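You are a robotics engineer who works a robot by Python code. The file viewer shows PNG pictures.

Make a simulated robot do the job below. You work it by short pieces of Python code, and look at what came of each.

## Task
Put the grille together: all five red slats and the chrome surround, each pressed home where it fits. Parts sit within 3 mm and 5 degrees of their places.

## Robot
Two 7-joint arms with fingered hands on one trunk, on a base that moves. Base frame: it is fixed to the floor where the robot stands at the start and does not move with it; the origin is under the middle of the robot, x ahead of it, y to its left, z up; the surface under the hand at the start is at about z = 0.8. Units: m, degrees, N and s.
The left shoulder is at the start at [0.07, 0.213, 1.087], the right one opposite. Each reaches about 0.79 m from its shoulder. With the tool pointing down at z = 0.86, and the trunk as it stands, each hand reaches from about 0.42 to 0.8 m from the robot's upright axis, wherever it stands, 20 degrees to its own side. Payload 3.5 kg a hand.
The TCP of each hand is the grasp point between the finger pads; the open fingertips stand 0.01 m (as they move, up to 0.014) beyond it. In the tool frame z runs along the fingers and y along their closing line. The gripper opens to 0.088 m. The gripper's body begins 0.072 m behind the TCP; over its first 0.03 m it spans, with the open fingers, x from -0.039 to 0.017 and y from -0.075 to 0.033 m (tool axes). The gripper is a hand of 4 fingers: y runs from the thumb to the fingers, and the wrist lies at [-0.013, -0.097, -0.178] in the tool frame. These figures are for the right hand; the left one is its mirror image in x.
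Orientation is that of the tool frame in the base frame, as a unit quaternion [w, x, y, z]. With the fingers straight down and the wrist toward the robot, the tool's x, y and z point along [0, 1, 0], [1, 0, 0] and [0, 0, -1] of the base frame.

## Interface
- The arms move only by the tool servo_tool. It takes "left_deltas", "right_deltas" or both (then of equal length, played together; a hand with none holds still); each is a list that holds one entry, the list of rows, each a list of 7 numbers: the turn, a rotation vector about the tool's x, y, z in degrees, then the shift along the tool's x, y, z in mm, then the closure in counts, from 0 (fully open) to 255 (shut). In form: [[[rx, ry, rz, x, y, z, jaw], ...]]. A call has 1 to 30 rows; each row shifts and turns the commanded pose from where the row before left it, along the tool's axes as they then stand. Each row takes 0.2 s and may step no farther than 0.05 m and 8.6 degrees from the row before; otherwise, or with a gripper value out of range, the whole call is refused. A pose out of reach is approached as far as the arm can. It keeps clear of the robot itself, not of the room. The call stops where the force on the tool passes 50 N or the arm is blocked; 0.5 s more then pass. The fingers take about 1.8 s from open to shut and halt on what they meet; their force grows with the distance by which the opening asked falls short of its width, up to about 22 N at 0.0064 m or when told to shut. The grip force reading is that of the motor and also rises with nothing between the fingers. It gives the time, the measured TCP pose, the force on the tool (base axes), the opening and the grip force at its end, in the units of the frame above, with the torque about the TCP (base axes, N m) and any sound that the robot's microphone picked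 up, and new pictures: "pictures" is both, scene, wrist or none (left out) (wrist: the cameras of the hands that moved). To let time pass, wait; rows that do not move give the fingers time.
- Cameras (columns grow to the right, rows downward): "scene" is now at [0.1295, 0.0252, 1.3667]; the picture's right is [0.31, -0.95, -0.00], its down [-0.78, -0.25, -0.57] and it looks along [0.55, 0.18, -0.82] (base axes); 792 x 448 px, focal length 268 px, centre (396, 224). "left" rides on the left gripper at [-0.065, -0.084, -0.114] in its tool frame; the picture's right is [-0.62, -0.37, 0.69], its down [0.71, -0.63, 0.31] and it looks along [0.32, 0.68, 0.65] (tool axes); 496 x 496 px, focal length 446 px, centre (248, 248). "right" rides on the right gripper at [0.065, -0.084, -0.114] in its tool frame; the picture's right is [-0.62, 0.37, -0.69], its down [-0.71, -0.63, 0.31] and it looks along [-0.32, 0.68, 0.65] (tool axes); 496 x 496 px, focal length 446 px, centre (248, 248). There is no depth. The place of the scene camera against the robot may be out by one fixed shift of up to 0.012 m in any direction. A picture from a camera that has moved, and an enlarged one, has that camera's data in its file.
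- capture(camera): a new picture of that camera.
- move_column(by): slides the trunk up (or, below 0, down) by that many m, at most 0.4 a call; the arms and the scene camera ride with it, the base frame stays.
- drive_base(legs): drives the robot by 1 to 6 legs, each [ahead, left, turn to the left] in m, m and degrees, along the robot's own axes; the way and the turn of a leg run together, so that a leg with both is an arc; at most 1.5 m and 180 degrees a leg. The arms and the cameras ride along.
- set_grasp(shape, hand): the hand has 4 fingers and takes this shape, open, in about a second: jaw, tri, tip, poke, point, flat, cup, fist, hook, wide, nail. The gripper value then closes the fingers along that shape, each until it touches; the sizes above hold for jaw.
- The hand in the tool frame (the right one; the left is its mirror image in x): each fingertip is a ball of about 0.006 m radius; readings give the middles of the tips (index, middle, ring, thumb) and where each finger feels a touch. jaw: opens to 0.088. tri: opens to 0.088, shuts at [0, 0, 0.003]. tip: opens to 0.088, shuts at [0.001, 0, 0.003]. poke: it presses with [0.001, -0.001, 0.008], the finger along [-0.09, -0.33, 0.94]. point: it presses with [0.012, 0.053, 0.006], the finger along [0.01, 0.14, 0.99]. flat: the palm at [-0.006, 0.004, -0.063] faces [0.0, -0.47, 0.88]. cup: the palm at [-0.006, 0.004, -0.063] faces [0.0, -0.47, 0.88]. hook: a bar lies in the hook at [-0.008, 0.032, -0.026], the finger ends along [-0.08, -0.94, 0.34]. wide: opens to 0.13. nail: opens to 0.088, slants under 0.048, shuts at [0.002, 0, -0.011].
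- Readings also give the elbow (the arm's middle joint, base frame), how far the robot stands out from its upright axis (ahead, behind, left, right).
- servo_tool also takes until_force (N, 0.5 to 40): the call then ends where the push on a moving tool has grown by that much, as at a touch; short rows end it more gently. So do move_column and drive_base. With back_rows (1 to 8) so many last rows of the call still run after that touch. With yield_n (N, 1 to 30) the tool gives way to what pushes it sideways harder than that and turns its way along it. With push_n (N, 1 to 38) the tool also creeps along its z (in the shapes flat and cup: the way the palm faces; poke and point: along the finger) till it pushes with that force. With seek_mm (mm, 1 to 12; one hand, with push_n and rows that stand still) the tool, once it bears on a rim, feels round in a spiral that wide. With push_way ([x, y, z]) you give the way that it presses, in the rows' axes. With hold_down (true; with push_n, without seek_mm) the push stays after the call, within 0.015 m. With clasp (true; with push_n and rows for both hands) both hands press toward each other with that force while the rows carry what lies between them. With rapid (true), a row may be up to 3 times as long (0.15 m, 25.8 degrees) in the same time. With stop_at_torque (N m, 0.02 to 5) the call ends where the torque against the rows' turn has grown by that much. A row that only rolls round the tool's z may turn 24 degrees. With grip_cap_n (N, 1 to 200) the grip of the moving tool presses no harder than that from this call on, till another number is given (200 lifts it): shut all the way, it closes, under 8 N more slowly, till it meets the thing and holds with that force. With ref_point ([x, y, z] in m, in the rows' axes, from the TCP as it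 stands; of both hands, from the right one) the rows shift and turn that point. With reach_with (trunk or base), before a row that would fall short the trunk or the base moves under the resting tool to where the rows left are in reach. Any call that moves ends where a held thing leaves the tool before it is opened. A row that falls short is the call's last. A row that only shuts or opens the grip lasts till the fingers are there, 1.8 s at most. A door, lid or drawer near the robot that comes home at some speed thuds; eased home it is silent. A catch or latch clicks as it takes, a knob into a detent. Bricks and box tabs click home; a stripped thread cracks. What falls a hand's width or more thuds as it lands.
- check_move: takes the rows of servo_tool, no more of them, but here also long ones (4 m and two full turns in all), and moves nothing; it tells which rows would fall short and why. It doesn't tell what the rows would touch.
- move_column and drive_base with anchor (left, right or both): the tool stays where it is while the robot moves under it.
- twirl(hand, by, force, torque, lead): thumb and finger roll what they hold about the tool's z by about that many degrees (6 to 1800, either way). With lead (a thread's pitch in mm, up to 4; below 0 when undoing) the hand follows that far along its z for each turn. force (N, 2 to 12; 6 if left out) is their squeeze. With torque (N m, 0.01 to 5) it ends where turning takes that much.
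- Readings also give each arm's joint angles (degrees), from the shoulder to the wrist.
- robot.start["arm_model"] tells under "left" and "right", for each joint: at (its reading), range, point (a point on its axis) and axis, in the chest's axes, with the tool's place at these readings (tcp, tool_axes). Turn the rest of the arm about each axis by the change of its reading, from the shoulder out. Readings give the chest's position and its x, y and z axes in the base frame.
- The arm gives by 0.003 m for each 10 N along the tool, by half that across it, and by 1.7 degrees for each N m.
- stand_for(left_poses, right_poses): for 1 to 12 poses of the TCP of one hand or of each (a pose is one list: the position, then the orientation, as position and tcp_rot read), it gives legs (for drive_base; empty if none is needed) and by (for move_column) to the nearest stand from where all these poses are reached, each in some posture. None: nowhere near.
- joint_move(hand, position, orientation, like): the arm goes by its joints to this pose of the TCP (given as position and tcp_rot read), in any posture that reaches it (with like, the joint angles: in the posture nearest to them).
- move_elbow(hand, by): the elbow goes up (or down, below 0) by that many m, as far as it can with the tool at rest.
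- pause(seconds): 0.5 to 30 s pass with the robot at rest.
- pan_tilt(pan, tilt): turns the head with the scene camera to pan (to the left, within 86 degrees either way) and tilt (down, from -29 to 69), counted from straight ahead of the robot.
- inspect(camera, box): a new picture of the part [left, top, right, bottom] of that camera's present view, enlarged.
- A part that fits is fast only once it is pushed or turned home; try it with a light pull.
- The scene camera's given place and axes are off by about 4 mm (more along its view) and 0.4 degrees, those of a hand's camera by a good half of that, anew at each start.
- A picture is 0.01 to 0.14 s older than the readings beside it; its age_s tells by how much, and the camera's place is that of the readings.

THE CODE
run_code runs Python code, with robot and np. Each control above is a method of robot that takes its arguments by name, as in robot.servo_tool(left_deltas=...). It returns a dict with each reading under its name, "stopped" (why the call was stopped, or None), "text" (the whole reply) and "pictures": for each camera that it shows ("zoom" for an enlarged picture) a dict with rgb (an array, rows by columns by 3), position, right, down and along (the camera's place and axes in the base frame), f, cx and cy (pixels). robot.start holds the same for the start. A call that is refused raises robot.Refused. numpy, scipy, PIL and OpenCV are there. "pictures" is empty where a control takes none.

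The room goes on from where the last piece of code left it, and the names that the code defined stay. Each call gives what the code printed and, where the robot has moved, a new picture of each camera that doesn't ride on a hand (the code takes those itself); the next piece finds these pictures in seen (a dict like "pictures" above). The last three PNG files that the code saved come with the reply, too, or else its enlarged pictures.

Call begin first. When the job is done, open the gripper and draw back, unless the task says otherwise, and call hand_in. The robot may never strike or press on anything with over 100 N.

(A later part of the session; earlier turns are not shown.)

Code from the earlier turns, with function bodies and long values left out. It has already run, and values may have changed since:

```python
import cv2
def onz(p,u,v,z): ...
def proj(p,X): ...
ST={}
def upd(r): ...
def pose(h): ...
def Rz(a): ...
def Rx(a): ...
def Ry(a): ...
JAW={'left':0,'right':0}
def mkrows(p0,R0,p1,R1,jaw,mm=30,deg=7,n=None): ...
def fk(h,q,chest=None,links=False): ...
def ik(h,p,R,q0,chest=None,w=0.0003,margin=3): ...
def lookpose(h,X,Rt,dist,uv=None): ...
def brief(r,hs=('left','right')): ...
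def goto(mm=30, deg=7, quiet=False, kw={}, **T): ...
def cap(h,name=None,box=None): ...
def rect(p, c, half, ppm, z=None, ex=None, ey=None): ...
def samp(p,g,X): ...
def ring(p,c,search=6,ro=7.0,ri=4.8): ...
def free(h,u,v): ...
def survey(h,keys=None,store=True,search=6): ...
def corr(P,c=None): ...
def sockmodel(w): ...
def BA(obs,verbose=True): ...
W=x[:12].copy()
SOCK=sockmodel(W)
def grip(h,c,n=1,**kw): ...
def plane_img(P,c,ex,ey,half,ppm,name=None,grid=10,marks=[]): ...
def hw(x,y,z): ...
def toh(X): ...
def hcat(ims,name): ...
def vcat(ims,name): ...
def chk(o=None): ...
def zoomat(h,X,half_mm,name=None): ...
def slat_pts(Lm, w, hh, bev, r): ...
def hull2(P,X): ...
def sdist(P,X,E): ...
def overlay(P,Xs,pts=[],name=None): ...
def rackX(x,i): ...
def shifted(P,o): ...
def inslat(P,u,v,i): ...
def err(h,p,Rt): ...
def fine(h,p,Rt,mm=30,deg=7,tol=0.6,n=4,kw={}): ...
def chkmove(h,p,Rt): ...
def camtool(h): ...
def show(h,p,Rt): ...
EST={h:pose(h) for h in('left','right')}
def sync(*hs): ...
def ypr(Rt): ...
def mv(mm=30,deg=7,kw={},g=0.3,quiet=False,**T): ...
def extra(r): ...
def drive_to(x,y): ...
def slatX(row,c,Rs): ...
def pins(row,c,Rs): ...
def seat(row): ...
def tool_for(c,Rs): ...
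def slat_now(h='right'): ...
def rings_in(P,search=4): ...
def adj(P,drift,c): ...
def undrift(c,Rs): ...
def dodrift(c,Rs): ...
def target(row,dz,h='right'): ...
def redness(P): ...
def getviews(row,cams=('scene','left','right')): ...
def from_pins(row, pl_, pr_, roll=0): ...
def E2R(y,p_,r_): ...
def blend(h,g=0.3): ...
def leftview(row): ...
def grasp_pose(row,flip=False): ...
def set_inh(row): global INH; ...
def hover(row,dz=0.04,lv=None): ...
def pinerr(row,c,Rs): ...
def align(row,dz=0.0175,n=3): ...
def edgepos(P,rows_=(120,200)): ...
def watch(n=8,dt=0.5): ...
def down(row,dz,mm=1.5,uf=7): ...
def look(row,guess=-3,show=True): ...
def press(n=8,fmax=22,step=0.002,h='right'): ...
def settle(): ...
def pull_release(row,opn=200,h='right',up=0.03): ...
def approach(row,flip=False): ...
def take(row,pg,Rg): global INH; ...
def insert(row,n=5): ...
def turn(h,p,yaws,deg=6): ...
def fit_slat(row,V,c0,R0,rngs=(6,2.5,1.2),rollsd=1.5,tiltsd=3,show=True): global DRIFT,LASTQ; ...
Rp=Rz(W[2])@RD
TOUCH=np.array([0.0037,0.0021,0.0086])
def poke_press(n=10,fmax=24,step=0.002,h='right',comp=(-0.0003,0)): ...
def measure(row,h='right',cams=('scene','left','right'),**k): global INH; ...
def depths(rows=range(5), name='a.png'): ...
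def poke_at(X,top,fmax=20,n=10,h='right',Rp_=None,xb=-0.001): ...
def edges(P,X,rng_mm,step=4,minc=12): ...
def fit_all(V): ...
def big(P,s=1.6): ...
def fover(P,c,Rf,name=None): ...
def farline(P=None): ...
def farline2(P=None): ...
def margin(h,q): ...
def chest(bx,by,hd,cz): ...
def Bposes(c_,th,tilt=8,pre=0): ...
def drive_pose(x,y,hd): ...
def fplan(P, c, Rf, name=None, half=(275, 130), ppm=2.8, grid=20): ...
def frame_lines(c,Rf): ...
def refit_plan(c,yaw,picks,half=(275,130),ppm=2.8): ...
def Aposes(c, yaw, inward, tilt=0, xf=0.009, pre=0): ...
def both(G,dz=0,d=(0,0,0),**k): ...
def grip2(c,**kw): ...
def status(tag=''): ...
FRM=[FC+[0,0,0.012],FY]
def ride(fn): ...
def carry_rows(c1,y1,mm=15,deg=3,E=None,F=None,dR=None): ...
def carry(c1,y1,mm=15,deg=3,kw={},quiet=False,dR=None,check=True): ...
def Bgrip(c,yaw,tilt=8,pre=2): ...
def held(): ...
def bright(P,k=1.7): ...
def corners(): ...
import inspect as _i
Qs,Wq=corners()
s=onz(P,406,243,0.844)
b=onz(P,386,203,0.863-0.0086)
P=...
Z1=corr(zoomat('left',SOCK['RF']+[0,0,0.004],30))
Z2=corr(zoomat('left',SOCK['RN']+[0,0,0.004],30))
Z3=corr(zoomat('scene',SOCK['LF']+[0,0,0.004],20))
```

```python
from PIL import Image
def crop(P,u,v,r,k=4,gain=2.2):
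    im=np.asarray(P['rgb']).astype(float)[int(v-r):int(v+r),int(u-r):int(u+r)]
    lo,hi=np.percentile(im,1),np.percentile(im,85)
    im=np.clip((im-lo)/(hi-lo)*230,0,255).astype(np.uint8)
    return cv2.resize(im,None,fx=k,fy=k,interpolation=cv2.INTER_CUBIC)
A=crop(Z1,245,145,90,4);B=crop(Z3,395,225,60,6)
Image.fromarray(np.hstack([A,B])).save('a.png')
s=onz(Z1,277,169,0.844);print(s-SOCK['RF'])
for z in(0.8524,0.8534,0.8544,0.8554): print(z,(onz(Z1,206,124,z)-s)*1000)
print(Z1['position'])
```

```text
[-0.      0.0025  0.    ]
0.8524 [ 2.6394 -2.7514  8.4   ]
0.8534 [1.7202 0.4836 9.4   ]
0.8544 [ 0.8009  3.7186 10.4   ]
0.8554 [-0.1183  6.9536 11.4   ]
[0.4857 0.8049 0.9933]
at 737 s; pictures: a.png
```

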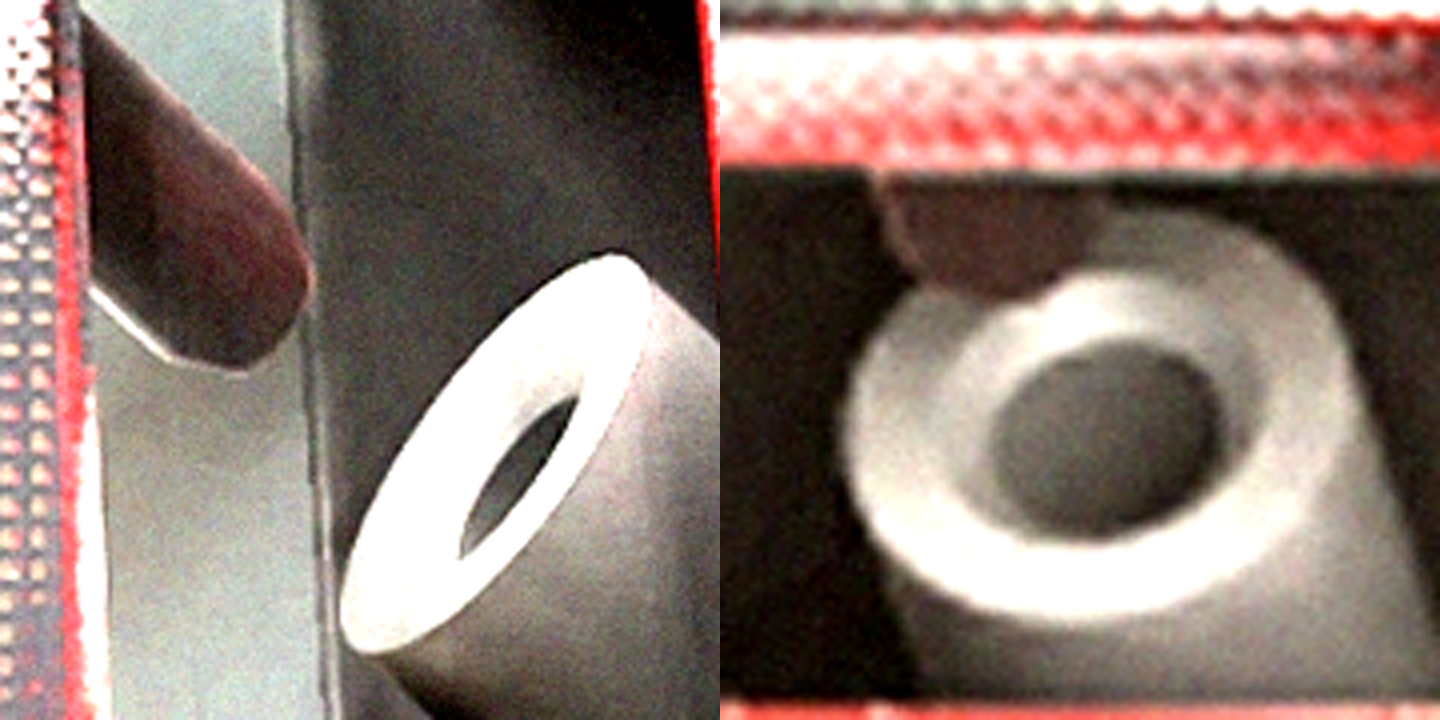

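```python
r=carry([0.5339,0.5254,0.858],FRM[1],mm=2,kw=dict(until_force=5))
def pinviews():
    Z1=corr(zoomat('left',SOCK['RF']+[0,0,0.004],30)); Z3=corr(zoomat('scene',SOCK['LF']+[0,0,0.004],20))
    u1,v1=proj(Z1,SOCK['RF']+[0,0,0.003]);u3,v3=proj(Z3,SOCK['LF']+[0,0,0.002])
    u1,v1,u3,v3=[int(x) for x in(u1,max(v1,90),u3,v3)]
    A=crop(Z1,u1,v1,90,4);B=crop(Z3,u3,v3,60,6)
    Image.fromarray(np.hstack([A,B])).save('a.png'); print('origins',(u1-90,v1-90),(u3-60,v3-60)); return Z1,Z3
Z1,Z3=pinviews()
Qs=[corr(zoomat('scene',hw(-0.1,s*0.16,0.85),32)) for s in(1,-1)]; hcat([bright(q) for q in Qs],'b.png')
status()
```

```text
surround [0.5339 0.5254 0.858 ] -3.45 None {} | left dev [-0.9 -1.   0.4] F [-0.21, -0.01, -0.78] w 0.0194 | right dev [ 0.3 -1.1 -0.4] F [-0.02, 0.11, -0.49] w 0.0184
origins (163, 34) (338, 167)
 738.8 
  left F [-0.21, -0.01, -0.78] M [-0.01, 0.0, -0.07] w 0.0194 gf 12.7 touch [[-0.0054, 0.0126, 0.0039], [0.0087, 0.0113, 0.0033], [0.0228, 0.0107, 0.0005], [0.0005, -0.0148, 0.0023]] 
  right F [-0.02, 0.11, -0.49] M [0.01, 0.01, 0.0] w 0.0184 gf 13.4 touch [[0.0046, 0.0104, 0.0027], [-0.0088, 0.0104, 0.003], [-0.0213, 0.0096, 0.0002], [0.0004, -0.0156, 0.0032]]
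at 739 s; pictures: scene, a.png, b.png
```

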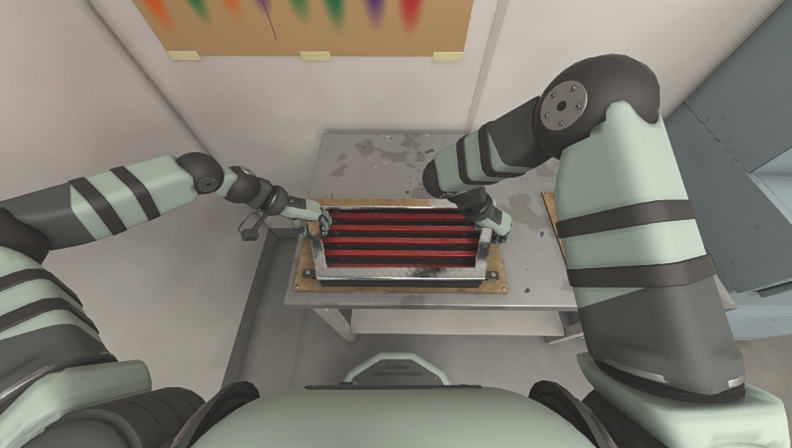

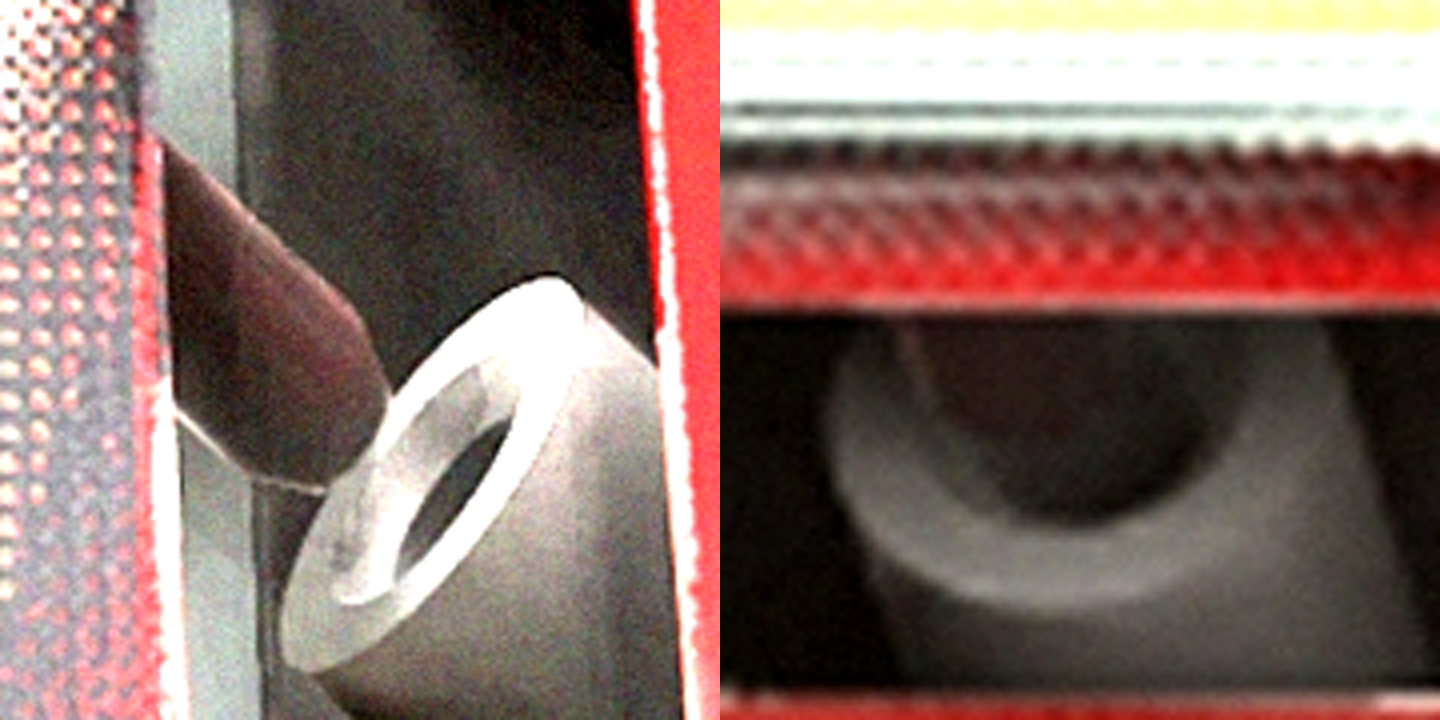

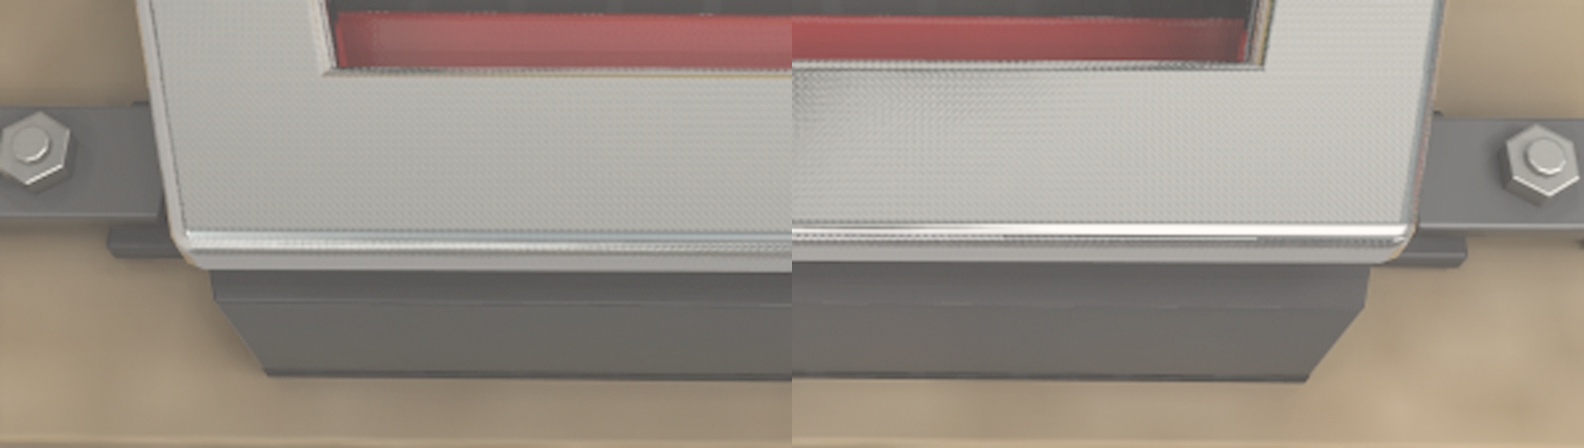

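```python
r=carry([0.5339,0.5256,0.856],-3.62,mm=1.0,kw=dict(until_force=5))
if not r['stopped'] and max(ST['left_mean force'][2],ST['right_mean force'][2])<1.5:
    r=carry([0.5339,0.5256,0.853],-3.62,mm=1.0,kw=dict(until_force=5))
Z1,Z3=pinviews()
Qs=[corr(zoomat('scene',hw(-0.1,s*0.16,0.85),32)) for s in(1,-1)]; hcat([bright(q) for q in Qs],'b.png')
status()
```

```text
surround [0.5339 0.5256 0.856 ] -3.62 None {} | left dev [-0.4 -0.7 -0.4] F [-0.09, 1.42, -0.84] w 0.0194 | right dev [0.7 0.7 0.5] F [0.22, -1.56, -0.57] w 0.0184
surround [0.5339 0.5256 0.853 ] -3.62 None {} | left dev [-0.3 -0.7  0.5] F [-0.6, 1.9, -0.48] w 0.0193 | right dev [ 0.1 -0.6  1. ] F [0.39, -2.28, 0.32] w 0.0184
origins (164, 15) (337, 167)
 742.1 
  left F [-0.6, 1.9, -0.48] M [0.0, 0.0, 0.03] w 0.0193 gf 13.0 touch [[-0.0064, 0.012, 0.0038], [0.0096, 0.0108, 0.0028], [0.023, 0.0114, 0.0011], [0.0002, -0.0148, 0.0026]] 
  right F [0.39, -2.28, 0.32] M [-0.01, 0.01, 0.0] w 0.0184 gf 13.0 touch [[0.0045, 0.0125, 0.0037], [-0.0087, 0.0112, 0.0033], [-0.0216, 0.011, 0.0001], [0.0012, -0.0152, 0.0037]]
at 742 s; pictures: scene, a.png, b.png
```

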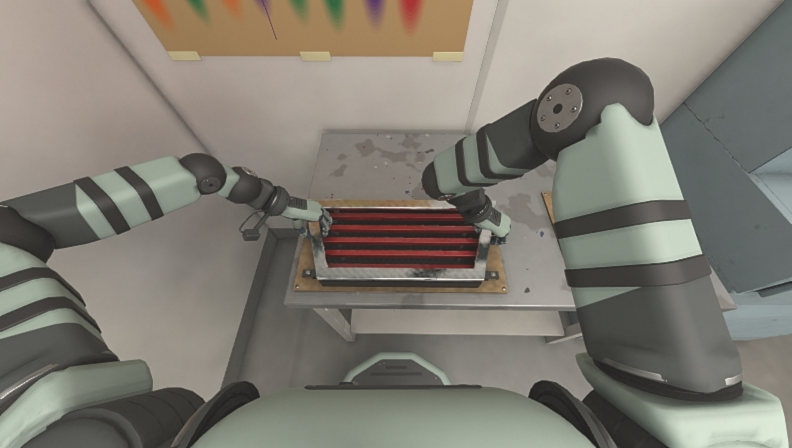

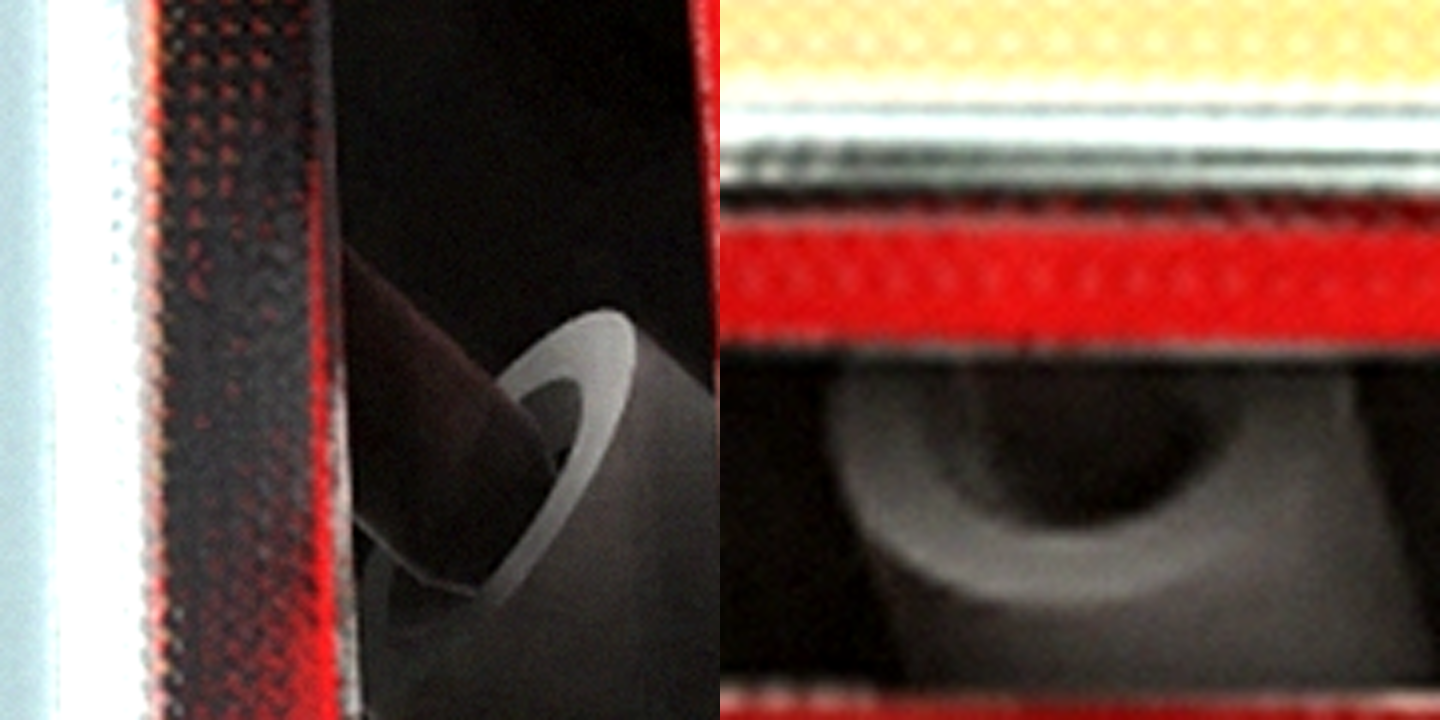

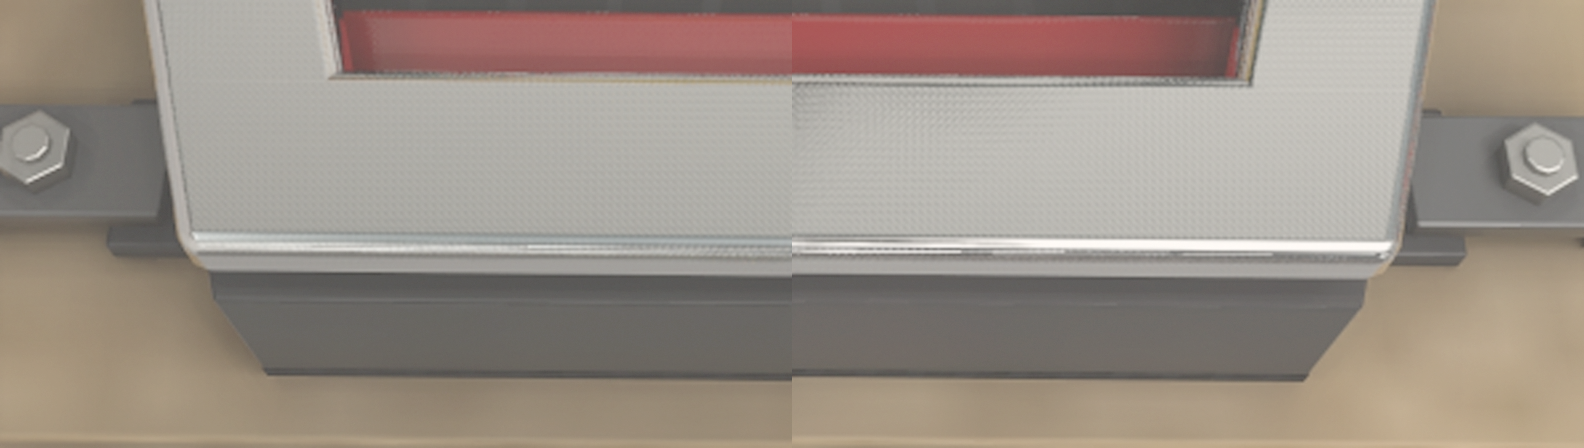

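```python
r=carry([0.5339,0.5256,0.850],-3.62,mm=1.0,kw=dict(until_force=7))
Z1,Z3=pinviews()
Qs=[corr(zoomat('scene',hw(-0.1,s*0.16,0.85),32)) for s in(1,-1)]; hcat([bright(q) for q in Qs],'b.png')
status()
```

```text
surround [0.5339 0.5256 0.85  ] -3.62 None {} | left dev [-0.5 -0.9  1.3] F [-1.07, 1.33, 1.97] w 0.0193 | right dev [1.1 0.  0.7] F [1.17, -1.07, 3.09] w 0.0184
origins (163, 3) (340, 167)
 743.8 
  left F [-1.07, 1.33, 1.97] M [0.03, 0.02, 0.0] w 0.0193 gf 13.3 touch [[-0.0065, 0.0123, 0.004], [0.0097, 0.0111, 0.0035], [0.0244, 0.0093, 0.0], [-0.0001, -0.0153, 0.002]] 
  right F [1.17, -1.07, 3.09] M [0.01, -0.02, 0.01] w 0.0184 gf 12.9 touch [[0.0048, 0.0111, 0.0038], [-0.0094, 0.0102, 0.0027], [-0.022, 0.0109, 0.0], [0.001, -0.0154, 0.0031]]
at 744 s; pictures: scene, a.png, b.png
```

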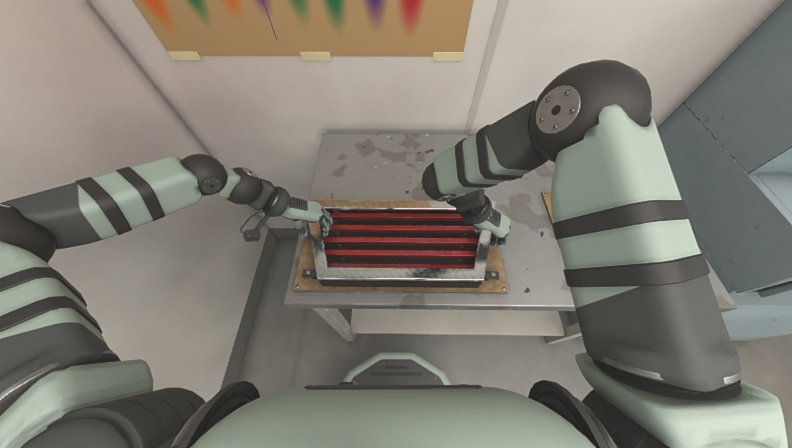

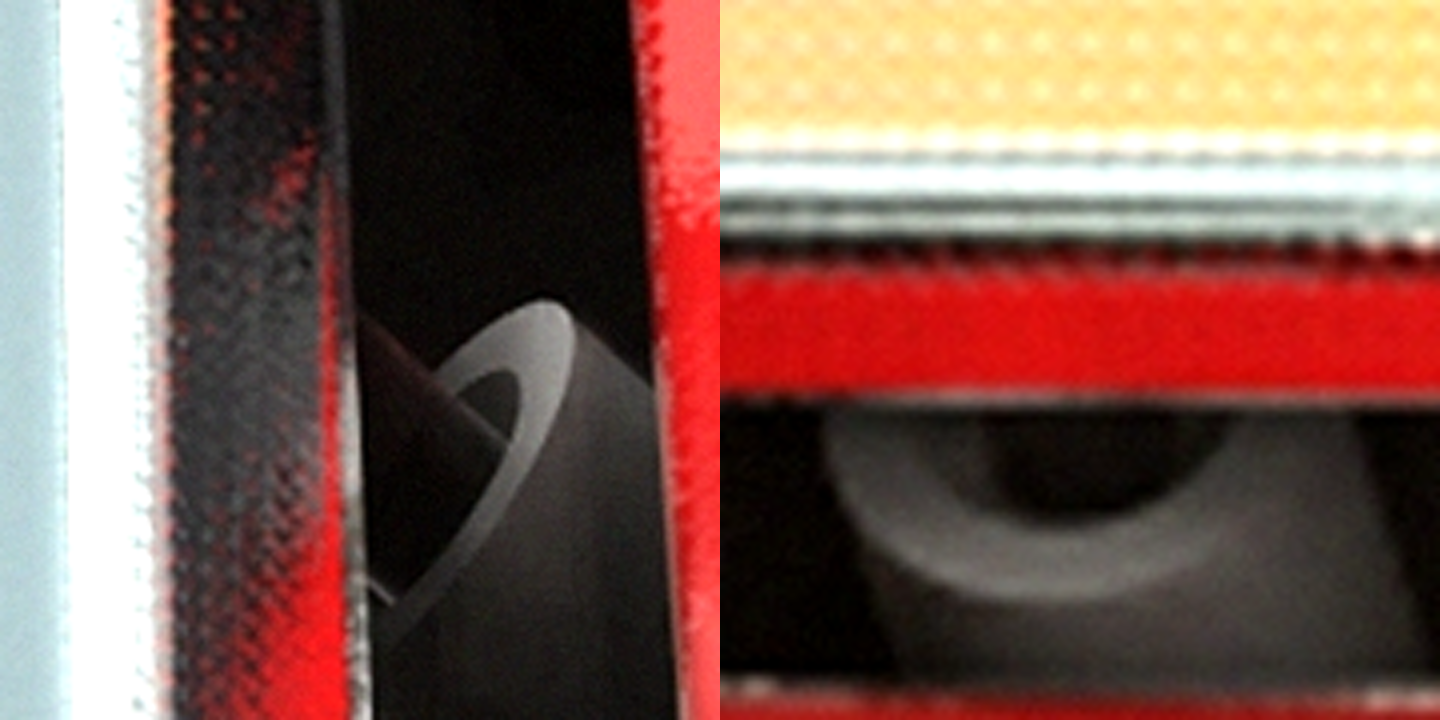

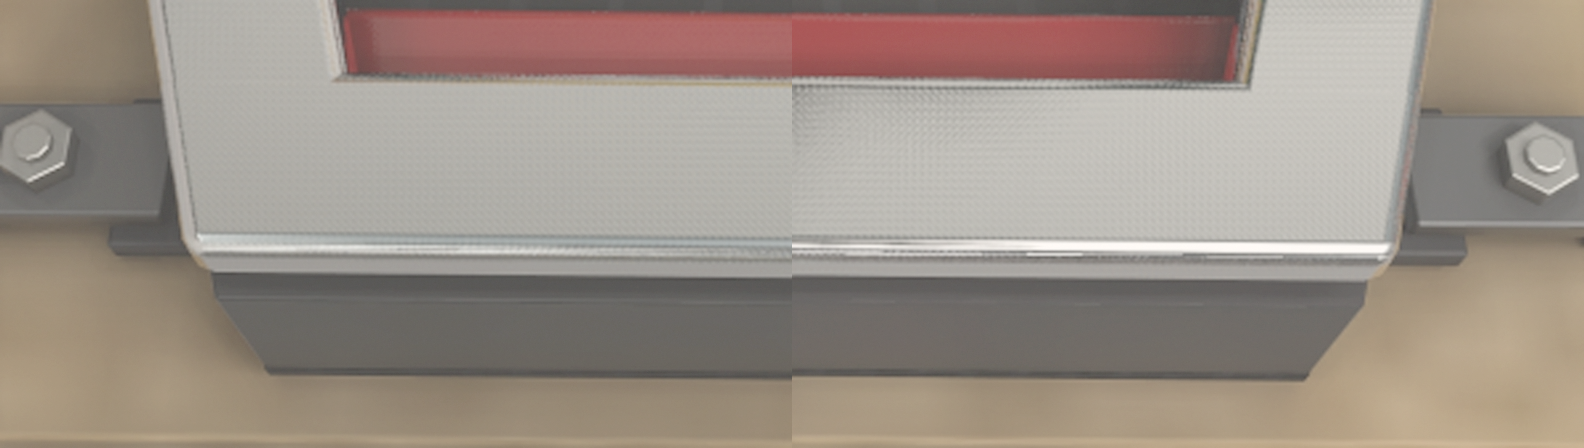

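```python
r=carry([0.5339,0.5256,0.8475],-3.62,mm=1.0,kw=dict(until_force=8))
Z1,Z3=pinviews()
Qs=[corr(zoomat('scene',hw(-0.1,s*0.16,0.85),32)) for s in(1,-1)]; hcat([bright(q) for q in Qs],'b.png')
status()
for h in('left','right'): print(h,pose(h)[0],EST[h][0],ypr(EST[h][1]))
```

```text
surround [0.5339 0.5256 0.8475] -3.62 None {} | left dev [ 0.2 -1.5  2.1] F [-0.66, 1.54, 3.59] w 0.0193 | right dev [-0.2  0.2  2.6] F [0.79, -1.02, 3.42] w 0.0184
origins (163, 4) (341, 165)
 745.4 
  left F [-0.66, 1.54, 3.59] M [0.01, -0.03, 0.02] w 0.0193 gf 13.4 touch [[-0.006, 0.0131, 0.0037], [0.0096, 0.0104, 0.0036], [0.0243, 0.0098, -0.0003], [-0.0002, -0.0141, 0.0016]] 
  right F [0.79, -1.02, 3.42] M [-0.03, 0.0, 0.05] w 0.0184 gf 13.3 touch [[0.005, 0.011, 0.004], [-0.0094, 0.0106, 0.003], [-0.0222, 0.0108, -0.0002], [0.0015, -0.015, 0.0024]]
left [0.5521 0.7302 0.8572] [0.5527 0.732  0.8553] [-78.44   0.09  -6.12]
right [0.5321 0.3146 0.8595] [0.533  0.3144 0.8564] [-108.89    0.02    5.9 ]
at 745 s; pictures: scene, a.png, b.png
```

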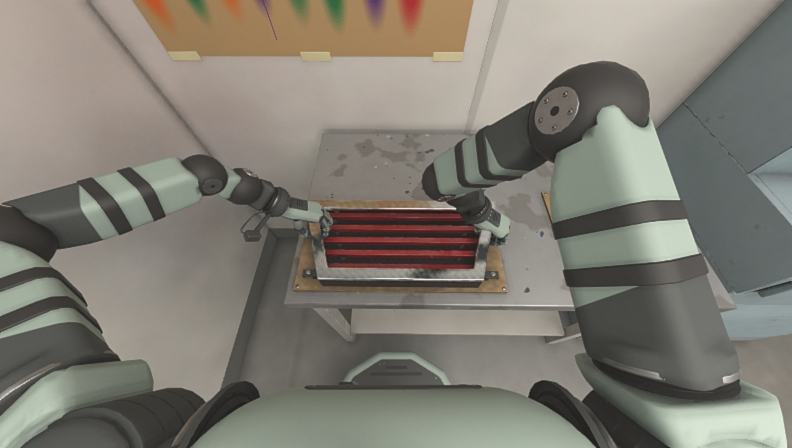

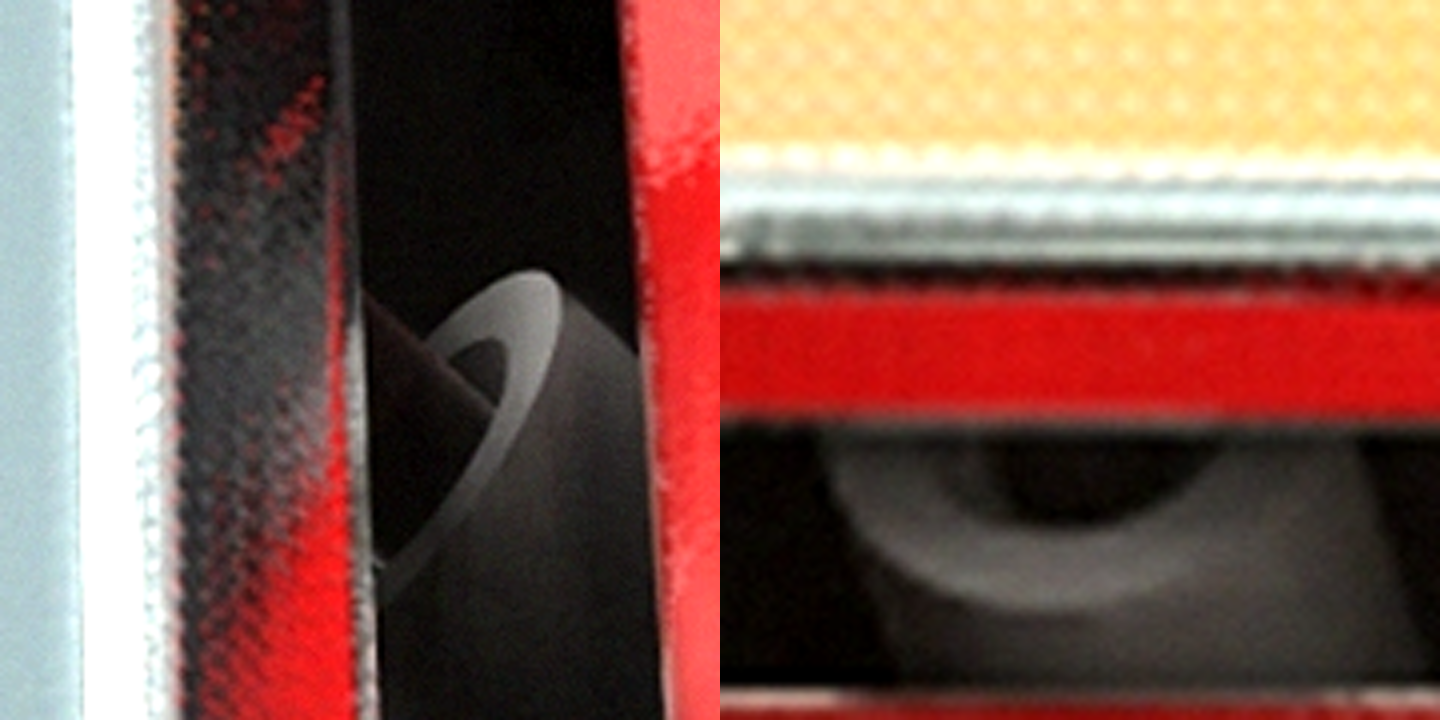

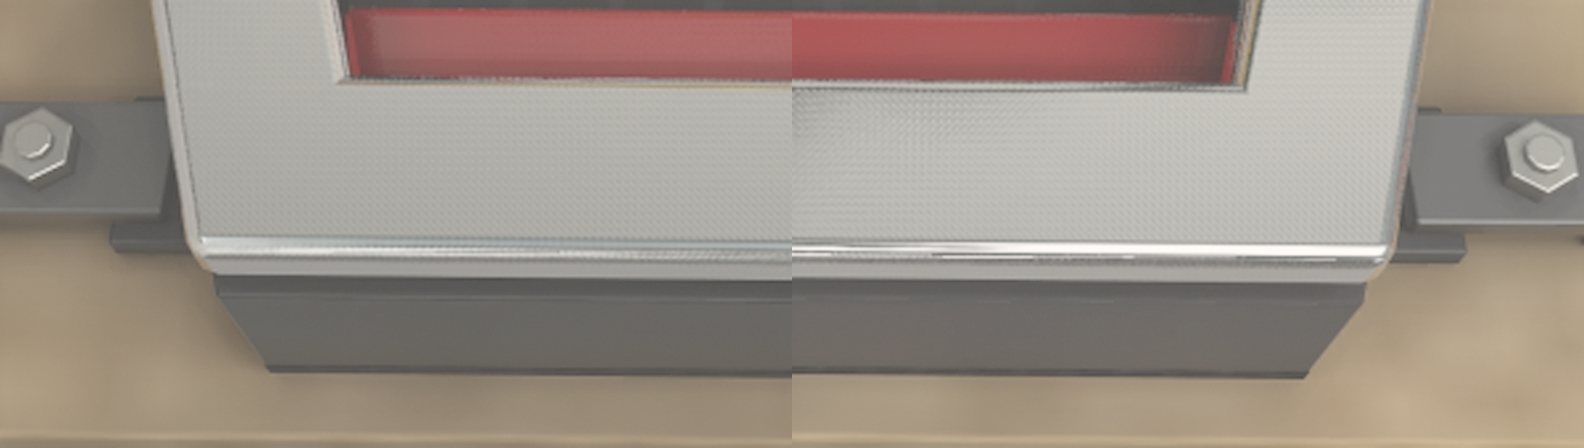

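```python
r=carry([0.5339,0.5256,0.8493],-3.62,mm=1.0)
grip2(170)
r=mv(mm=4,g=0.0,kw=dict(until_force=5),**{h:(EST[h][0]+[0,0,0.02],EST[h][1]) for h in('left','right')})
if not r['stopped']:
    r=mv(mm=20,g=0.5,**{h:(EST[h][0]+[0,0,0.05],EST[h][1]) for h in('left','right')})
Qs,Wq=corners()
status()
print(ypr(Rp),TOUCH,ST.get('left_joints'),ST.get('right_joints'))
print([k for k in ST])
```

```text
surround [0.5339 0.5256 0.8493] -3.62 None {} | left dev [ 0.2 -1.6  0.6] F [-0.49, 1.96, 0.8] w 0.0193 | right dev [-0.2  0.3  1.3] F [2.28, -3.26, -0.45] w 0.0184
left w 0.0291 gf 0.0 None
right w 0.0272 gf 0.0 None
{}
left p [0.5527 0.732  0.8771] ypr [-78.44   0.09  -6.12] dev [-1.1 -0.9  0.8] [-0.25  0.1  -0.01] F [-0.27, 0.28, 0.24] M [0.01, 0.01, -0.01] w 0.0288
right p [0.533  0.3144 0.8782] ypr [-108.89    0.02    5.9 ] dev [-0.1  0.3  0.4] [0.01 0.01 0.07] F [0.14, 0.17, 0.07] M [0.04, 0.0, 0.03] w 0.0261
left p [0.552 0.732 0.927] ypr [-78.44  -0.01  -6.16] dev [-1.3  0.  -0.3] [-0.21  0.04 -0.01] F [-0.08, -0.19, 0.14] M [0.01, 0.02, 0.0] w 0.0288
right p [0.5321 0.3146 0.9285] ypr [-108.88    0.01    5.88] dev [-1.9  0.4  0.6] [-0.    0.04  0.01] F [0.01, -0.48, 0.16] M [0.0, -0.03, -0.01] w 0.0261
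 752.6 
  left F [-0.08, -0.19, 0.14] M [0.01, 0.02, 0.0] w 0.0288 gf 0.0 touch [[-0.0055, 0.0123, 0.0045], [0.0098, 0.0109, 0.0031], [0.0241, 0.0104, 0.0007], [-0.0006, -0.0146, 0.0023]] 
  right F [0.01, -0.48, 0.16] M [0.0, -0.03, -0.01] w 0.0261 gf 0.0 touch [[0.0042, 0.0125, 0.0047], [-0.0087, 0.011, 0.004], [-0.0231, 0.0113, 0.0004], [0.0001, -0.0145, 0.0032]]
[-3.45  0.    0.  ] [0.0037 0.0021 0.0086] None None
['stopped', 'time_s', 'left_position', 'left_tcp_rot', 'left_ft_force', 'left_moment', 'left_grip_width', 'left_grip_force', 'left_shape', 'left_fingertips', 'left_joint angles', 'left_elbow', 'right_position', 'right_tcp_rot', 'right_ft_force', 'right_moment', 'right_grip_width', 'right_grip_force', 'right_shape', 'right_fingertips', 'right_joint angles', 'right_elbow', 'trunk travel left (down, up)', 'robot x, y, heading', 'stands out', 'chest position', 'chest axes', 'head pan, tilt', "left joints allow a turn about the tool's z of", "right joints allow a turn about the tool's z of", 'left_mean force', 'right_mean force', 'taken', '3.31 times; it has an f, cx and cy of its own', '2.76 times; it has an f, cx and cy of its own', '2.25 times; it has an f, cx and cy of its own', '3.77 times; it has an f, cx and cy of its own', '4.96 times; it has an f, cx and cy of its own', '5.90 times; it has an f, cx and cy of its own', '7.47 times; it has an f, cx and cy of its own', '3.54 times; it has an f, cx and cy of its own', '3.73 times; it has an f, cx and cy of its own', '2.77 times; it has an f, cx and cy of its own', '4.07 times; it has an f, cx and cy of its own', '11.48 times; it has an f, cx and cy of its own', 'right_touch', '3.05 times; it has an f, cx and cy of its own', '3.58 times; it has an f, cx and cy of its own', '5.27 times; it has an f, cx and cy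 of its own', '5.21 times; it has an f, cx and cy of its own', '16.00 times; it has an f, cx and cy of its own', '3.40 times; it has an f, cx and cy of its own', '2.00 times; it has an f, cx and cy of its own', '5.32 times; it has an f, cx and cy of its own', '1.99 times; it has an f, cx and cy of its own', 'heard', '5.24 times; it has an f, cx and cy of its own', '5.28 times; it has an f, cx and cy of its own', '_h', 'left hand out of reach, approached as far as the arm can', '5.09 times; it has an f, cx and cy of its own', '5.04 times; it has an f, cx and cy of its own', '2.01 times; it has an f, cx and cy of its own', '5.14 times; it has an f, cx and cy of its own', '5.03 times; it has an f, cx and cy of its own', '5.08 times; it has an f, cx and cy of its own', '1.96 times; it has an f, cx and cy of its own', '4.69 times; it has an f, cx and cy of its own', '4.62 times; it has an f, cx and cy of its own', '4.67 times; it has an f, cx and cy of its own', '4.60 times; it has an f, cx and cy of its own', '1.94 times; it has an f, cx and cy of its own', '4.66 times; it has an f, cx and cy of its own', '4.57 times; it has an f, cx and cy of its own', '4.28 times; it has an f, cx and cy of its own', '6.20 times; it has an f, cx and cy of its own', '4.40 times; it has an f, cx and cy of its own', '1.98 times; it has an f, cx and cy of its own', '5.42 times; it has an f, cx and cy of its own', '5.35 times; it has an f, cx and cy of its own', '5.40 times; it has an f, cx and cy of its own', '5.33 times; it has an f, cx and cy of its own', '1.66 times; it has an f, cx and cy of its own', '1.67 times; it has an f, cx and cy of its own', '5.39 times; it has an f, cx and cy of its own', '4.31 times; it has an f, cx and cy of its own', '5.22 times; it has an f, cx and cy of its own',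 '3.63 times; it has an f, cx and cy of its own', '3.18 times; it has an f, cx and cy of its own', '3.86 times; it has an f, cx and cy of its own', 'left_touch', '3.83 times; it has an f, cx and cy of its own', '2.84 times; it has an f, cx and cy of its own', '2.94 times; it has an f, cx and cy of its own', '2.89 times; it has an f, cx and cy of its own', '2.20 times; it has an f, cx and cy of its own', '2.93 times; it has an f, cx and cy of its own', '2.90 times; it has an f, cx and cy of its own', '14.67 times; it has an f, cx and cy of its own', '15.84 times; it has an f, cx and cy of its own', '8.00 times; it has an f, cx and cy of its own', '6.05 times; it has an f, cx and cy of its own', '7.87 times; it has an f, cx and cy of its own', '7.75 times; it has an f, cx and cy of its own']
at 753 s; pictures: scene, a.png, b.png, c.png
```

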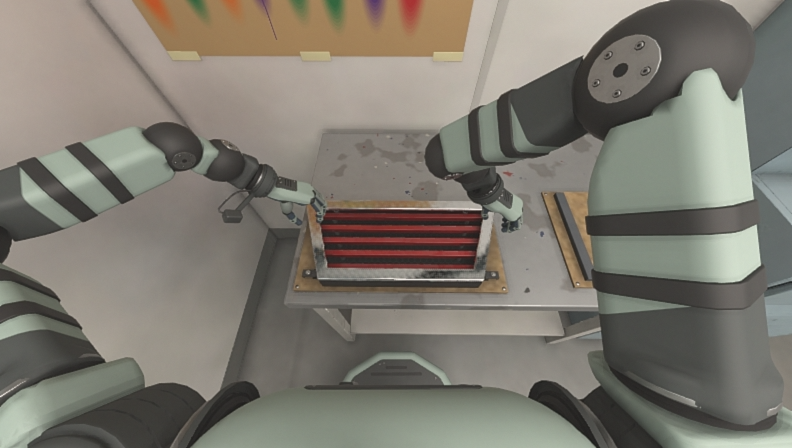

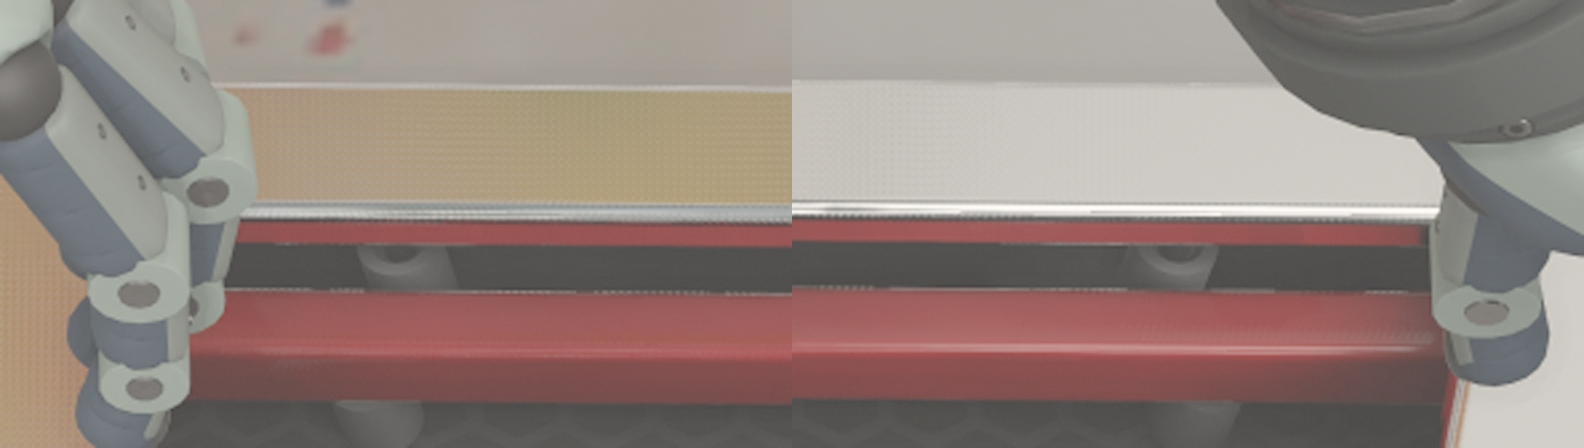

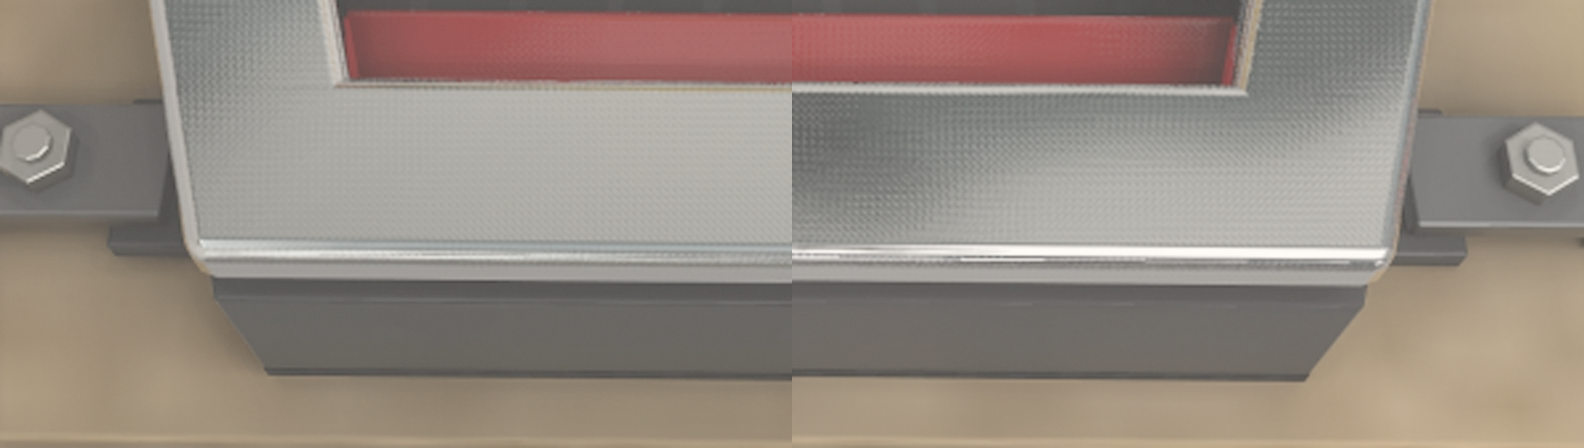

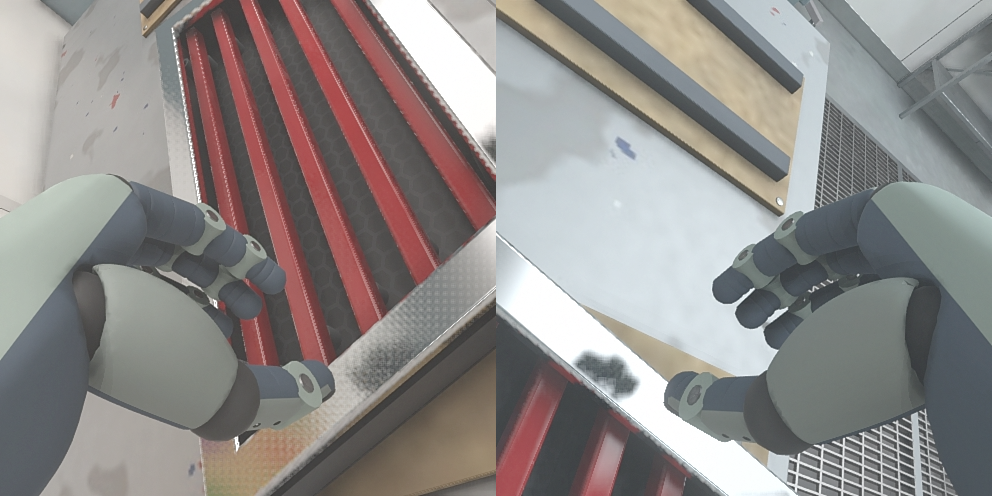

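```python
r=mv(mm=20,g=0.5,quiet=True,**{h:(EST[h][0]+[0.02,0,0.02],EST[h][1]) for h in('left','right')})
drive_pose(0.02,0.5555,-2.8)
pl=np.r_[hw(0,0.207,0)[:2],0.95]; pr=np.r_[hw(0,-0.207,0)[:2],0.95]
print(pl,pr)
print(turn('left',pl,[-55,-30,-3.45]))
print(turn('right',pr,[-85,-60,-30,-3.45]))
```

```text
base [0.0176, 0.5606, -2.6] None {} [0.5015 0.7313 0.9475] [0.4812 0.3164 0.9487]
[0.5472 0.7329 0.95  ] [0.5223 0.3197 0.95  ]
-55 [111.5, 55.1, 65.8, 103.0, 43.5, -12.0, -88.8] [0.2933, 0.9893, 1.2152] [-0.19, -0.06, -0.3] 0.0288
-30 [112.0, 55.3, 68.0, 112.2, 49.6, 8.0, -61.7] [0.2897, 0.9852, 1.2164] [-0.34, -0.31, 0.25] 0.0288
-3.45 [114.3, 46.5, 66.9, 116.1, 63.3, 21.6, -24.4] [0.3153, 0.9513, 1.234] [-0.15, -0.03, 0.02] 0.0288
True
-85 [130.9, -7.2, 22.3, 94.3, 59.4, -30.1, 68.4] [0.3245, 0.3793, 1.3247] [0.01, -0.16, 0.27] 0.0261
-60 [137.3, -2.9, 21.9, 108.1, 49.4, -11.7, 55.5] [0.298, 0.3581, 1.3535] [-0.23, -0.17, -0.09] 0.0261
-30 [142.2, 5.2, 17.2, 118.0, 34.4, 7.2, 28.1] [0.2836, 0.313, 1.3724] [-0.07, 0.04, 0.37] 0.0261
-3.45 [144.8, 16.3, 10.9, 120.5, 16.3, 12.6, -7.9] [0.2645, 0.258, 1.3713] [-0.09, -0.23, -0.16] 0.0261
True
at 771 s; pictures: scene
```

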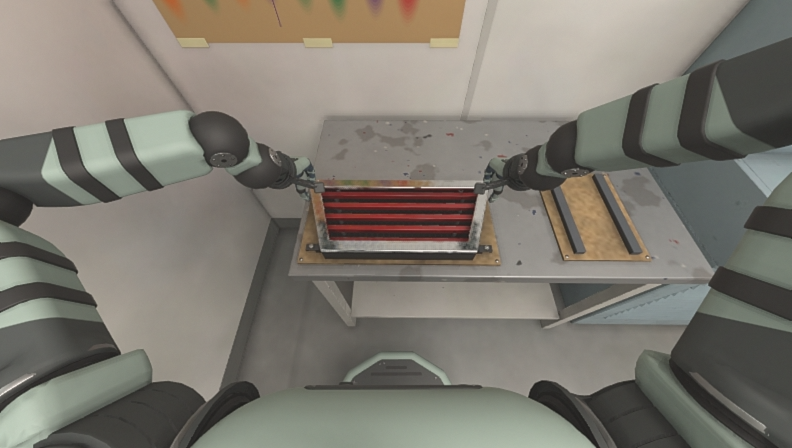

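```python
for h in('left','right'):
    upd(robot.set_grasp(shape='poke',hand=h)); JAW[h]=0
settle(); sync()
def ppose(h,xh,yh,z):
    T_=TOUCH*([1,1,1] if h=='right' else [-1,1,1])
    c_,_=undrift(np.r_[hw(xh,yh,0)[:2],z],np.eye(3)); return (c_-Rp@T_,Rp)
r=mv(mm=15,g=0.5,left=ppose('left',0,0.2056,0.88),right=ppose('right',0,-0.2056,0.88))
r=mv(mm=5,g=0.5,left=ppose('left',0,0.2056,0.868),right=ppose('right',0,-0.2056,0.868),kw=dict(until_force=4))
print(ST['left_fingertips'],ST['right_fingertips'])
Wq=[corr(cap(h)) for h in('left','right')]
cF=np.array([W[0],W[1],0.850]); 
ims=[fover(P,cF,Rz(W[2])) for P in Wq]
try: hcat(ims,'c.png')
except Exception as e: print(e)
Qs=[corr(zoomat('scene',hw(0,s*0.2056,0.86),50)) for s in(1,-1)]; hcat([fover(q,cF,Rz(W[2])) for q in Qs],'b.png')
```

```text
left p [0.5451 0.7347 0.8881] ypr [-3.36  0.04  0.03] dev [-0.3  0.6 -1. ] [0.07 0.07 0.18] F [-0.13, 0.11, 0.15] M [0.01, 0.01, -0.03] w 0.0
right p [0.5197 0.3159 0.8876] ypr [-3.27  0.1  -0.  ] dev [-0.4 -1.4 -1.9] [0.01 0.21 0.37] F [-0.09, 0.11, -0.38] M [-0.01, -0.02, -0.01] w 0.0
left p [0.5455 0.734  0.8765] ypr [-3.61  0.04  0.03] dev [ 0.4 -0.8 -0.1] [ 0.06  0.08 -0.31] F [0.03, 0.0, 0.35] M [0.0, 0.01, 0.0] w 0.0
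right p [0.5207 0.3164 0.8763] ypr [-3.28  0.12 -0.02] dev [ 1.6 -0.4 -0.5] [-0.03  0.23  0.35] F [-0.17, 0.01, 0.52] M [0.01, 0.02, 0.0] w 0.0
[[-0.0018, -0.0016, 0.0023], [0.0072, -0.0021, -0.0395], [0.021, -0.0054, -0.0464], [-0.0047, -0.0033, -0.0346]] [[0.0016, -0.0006, 0.0026], [-0.0071, -0.0033, -0.0388], [-0.0202, -0.0062, -0.0467], [0.0049, -0.0025, -0.0341]]
at 778 s; pictures: scene, c.png, b.png
```

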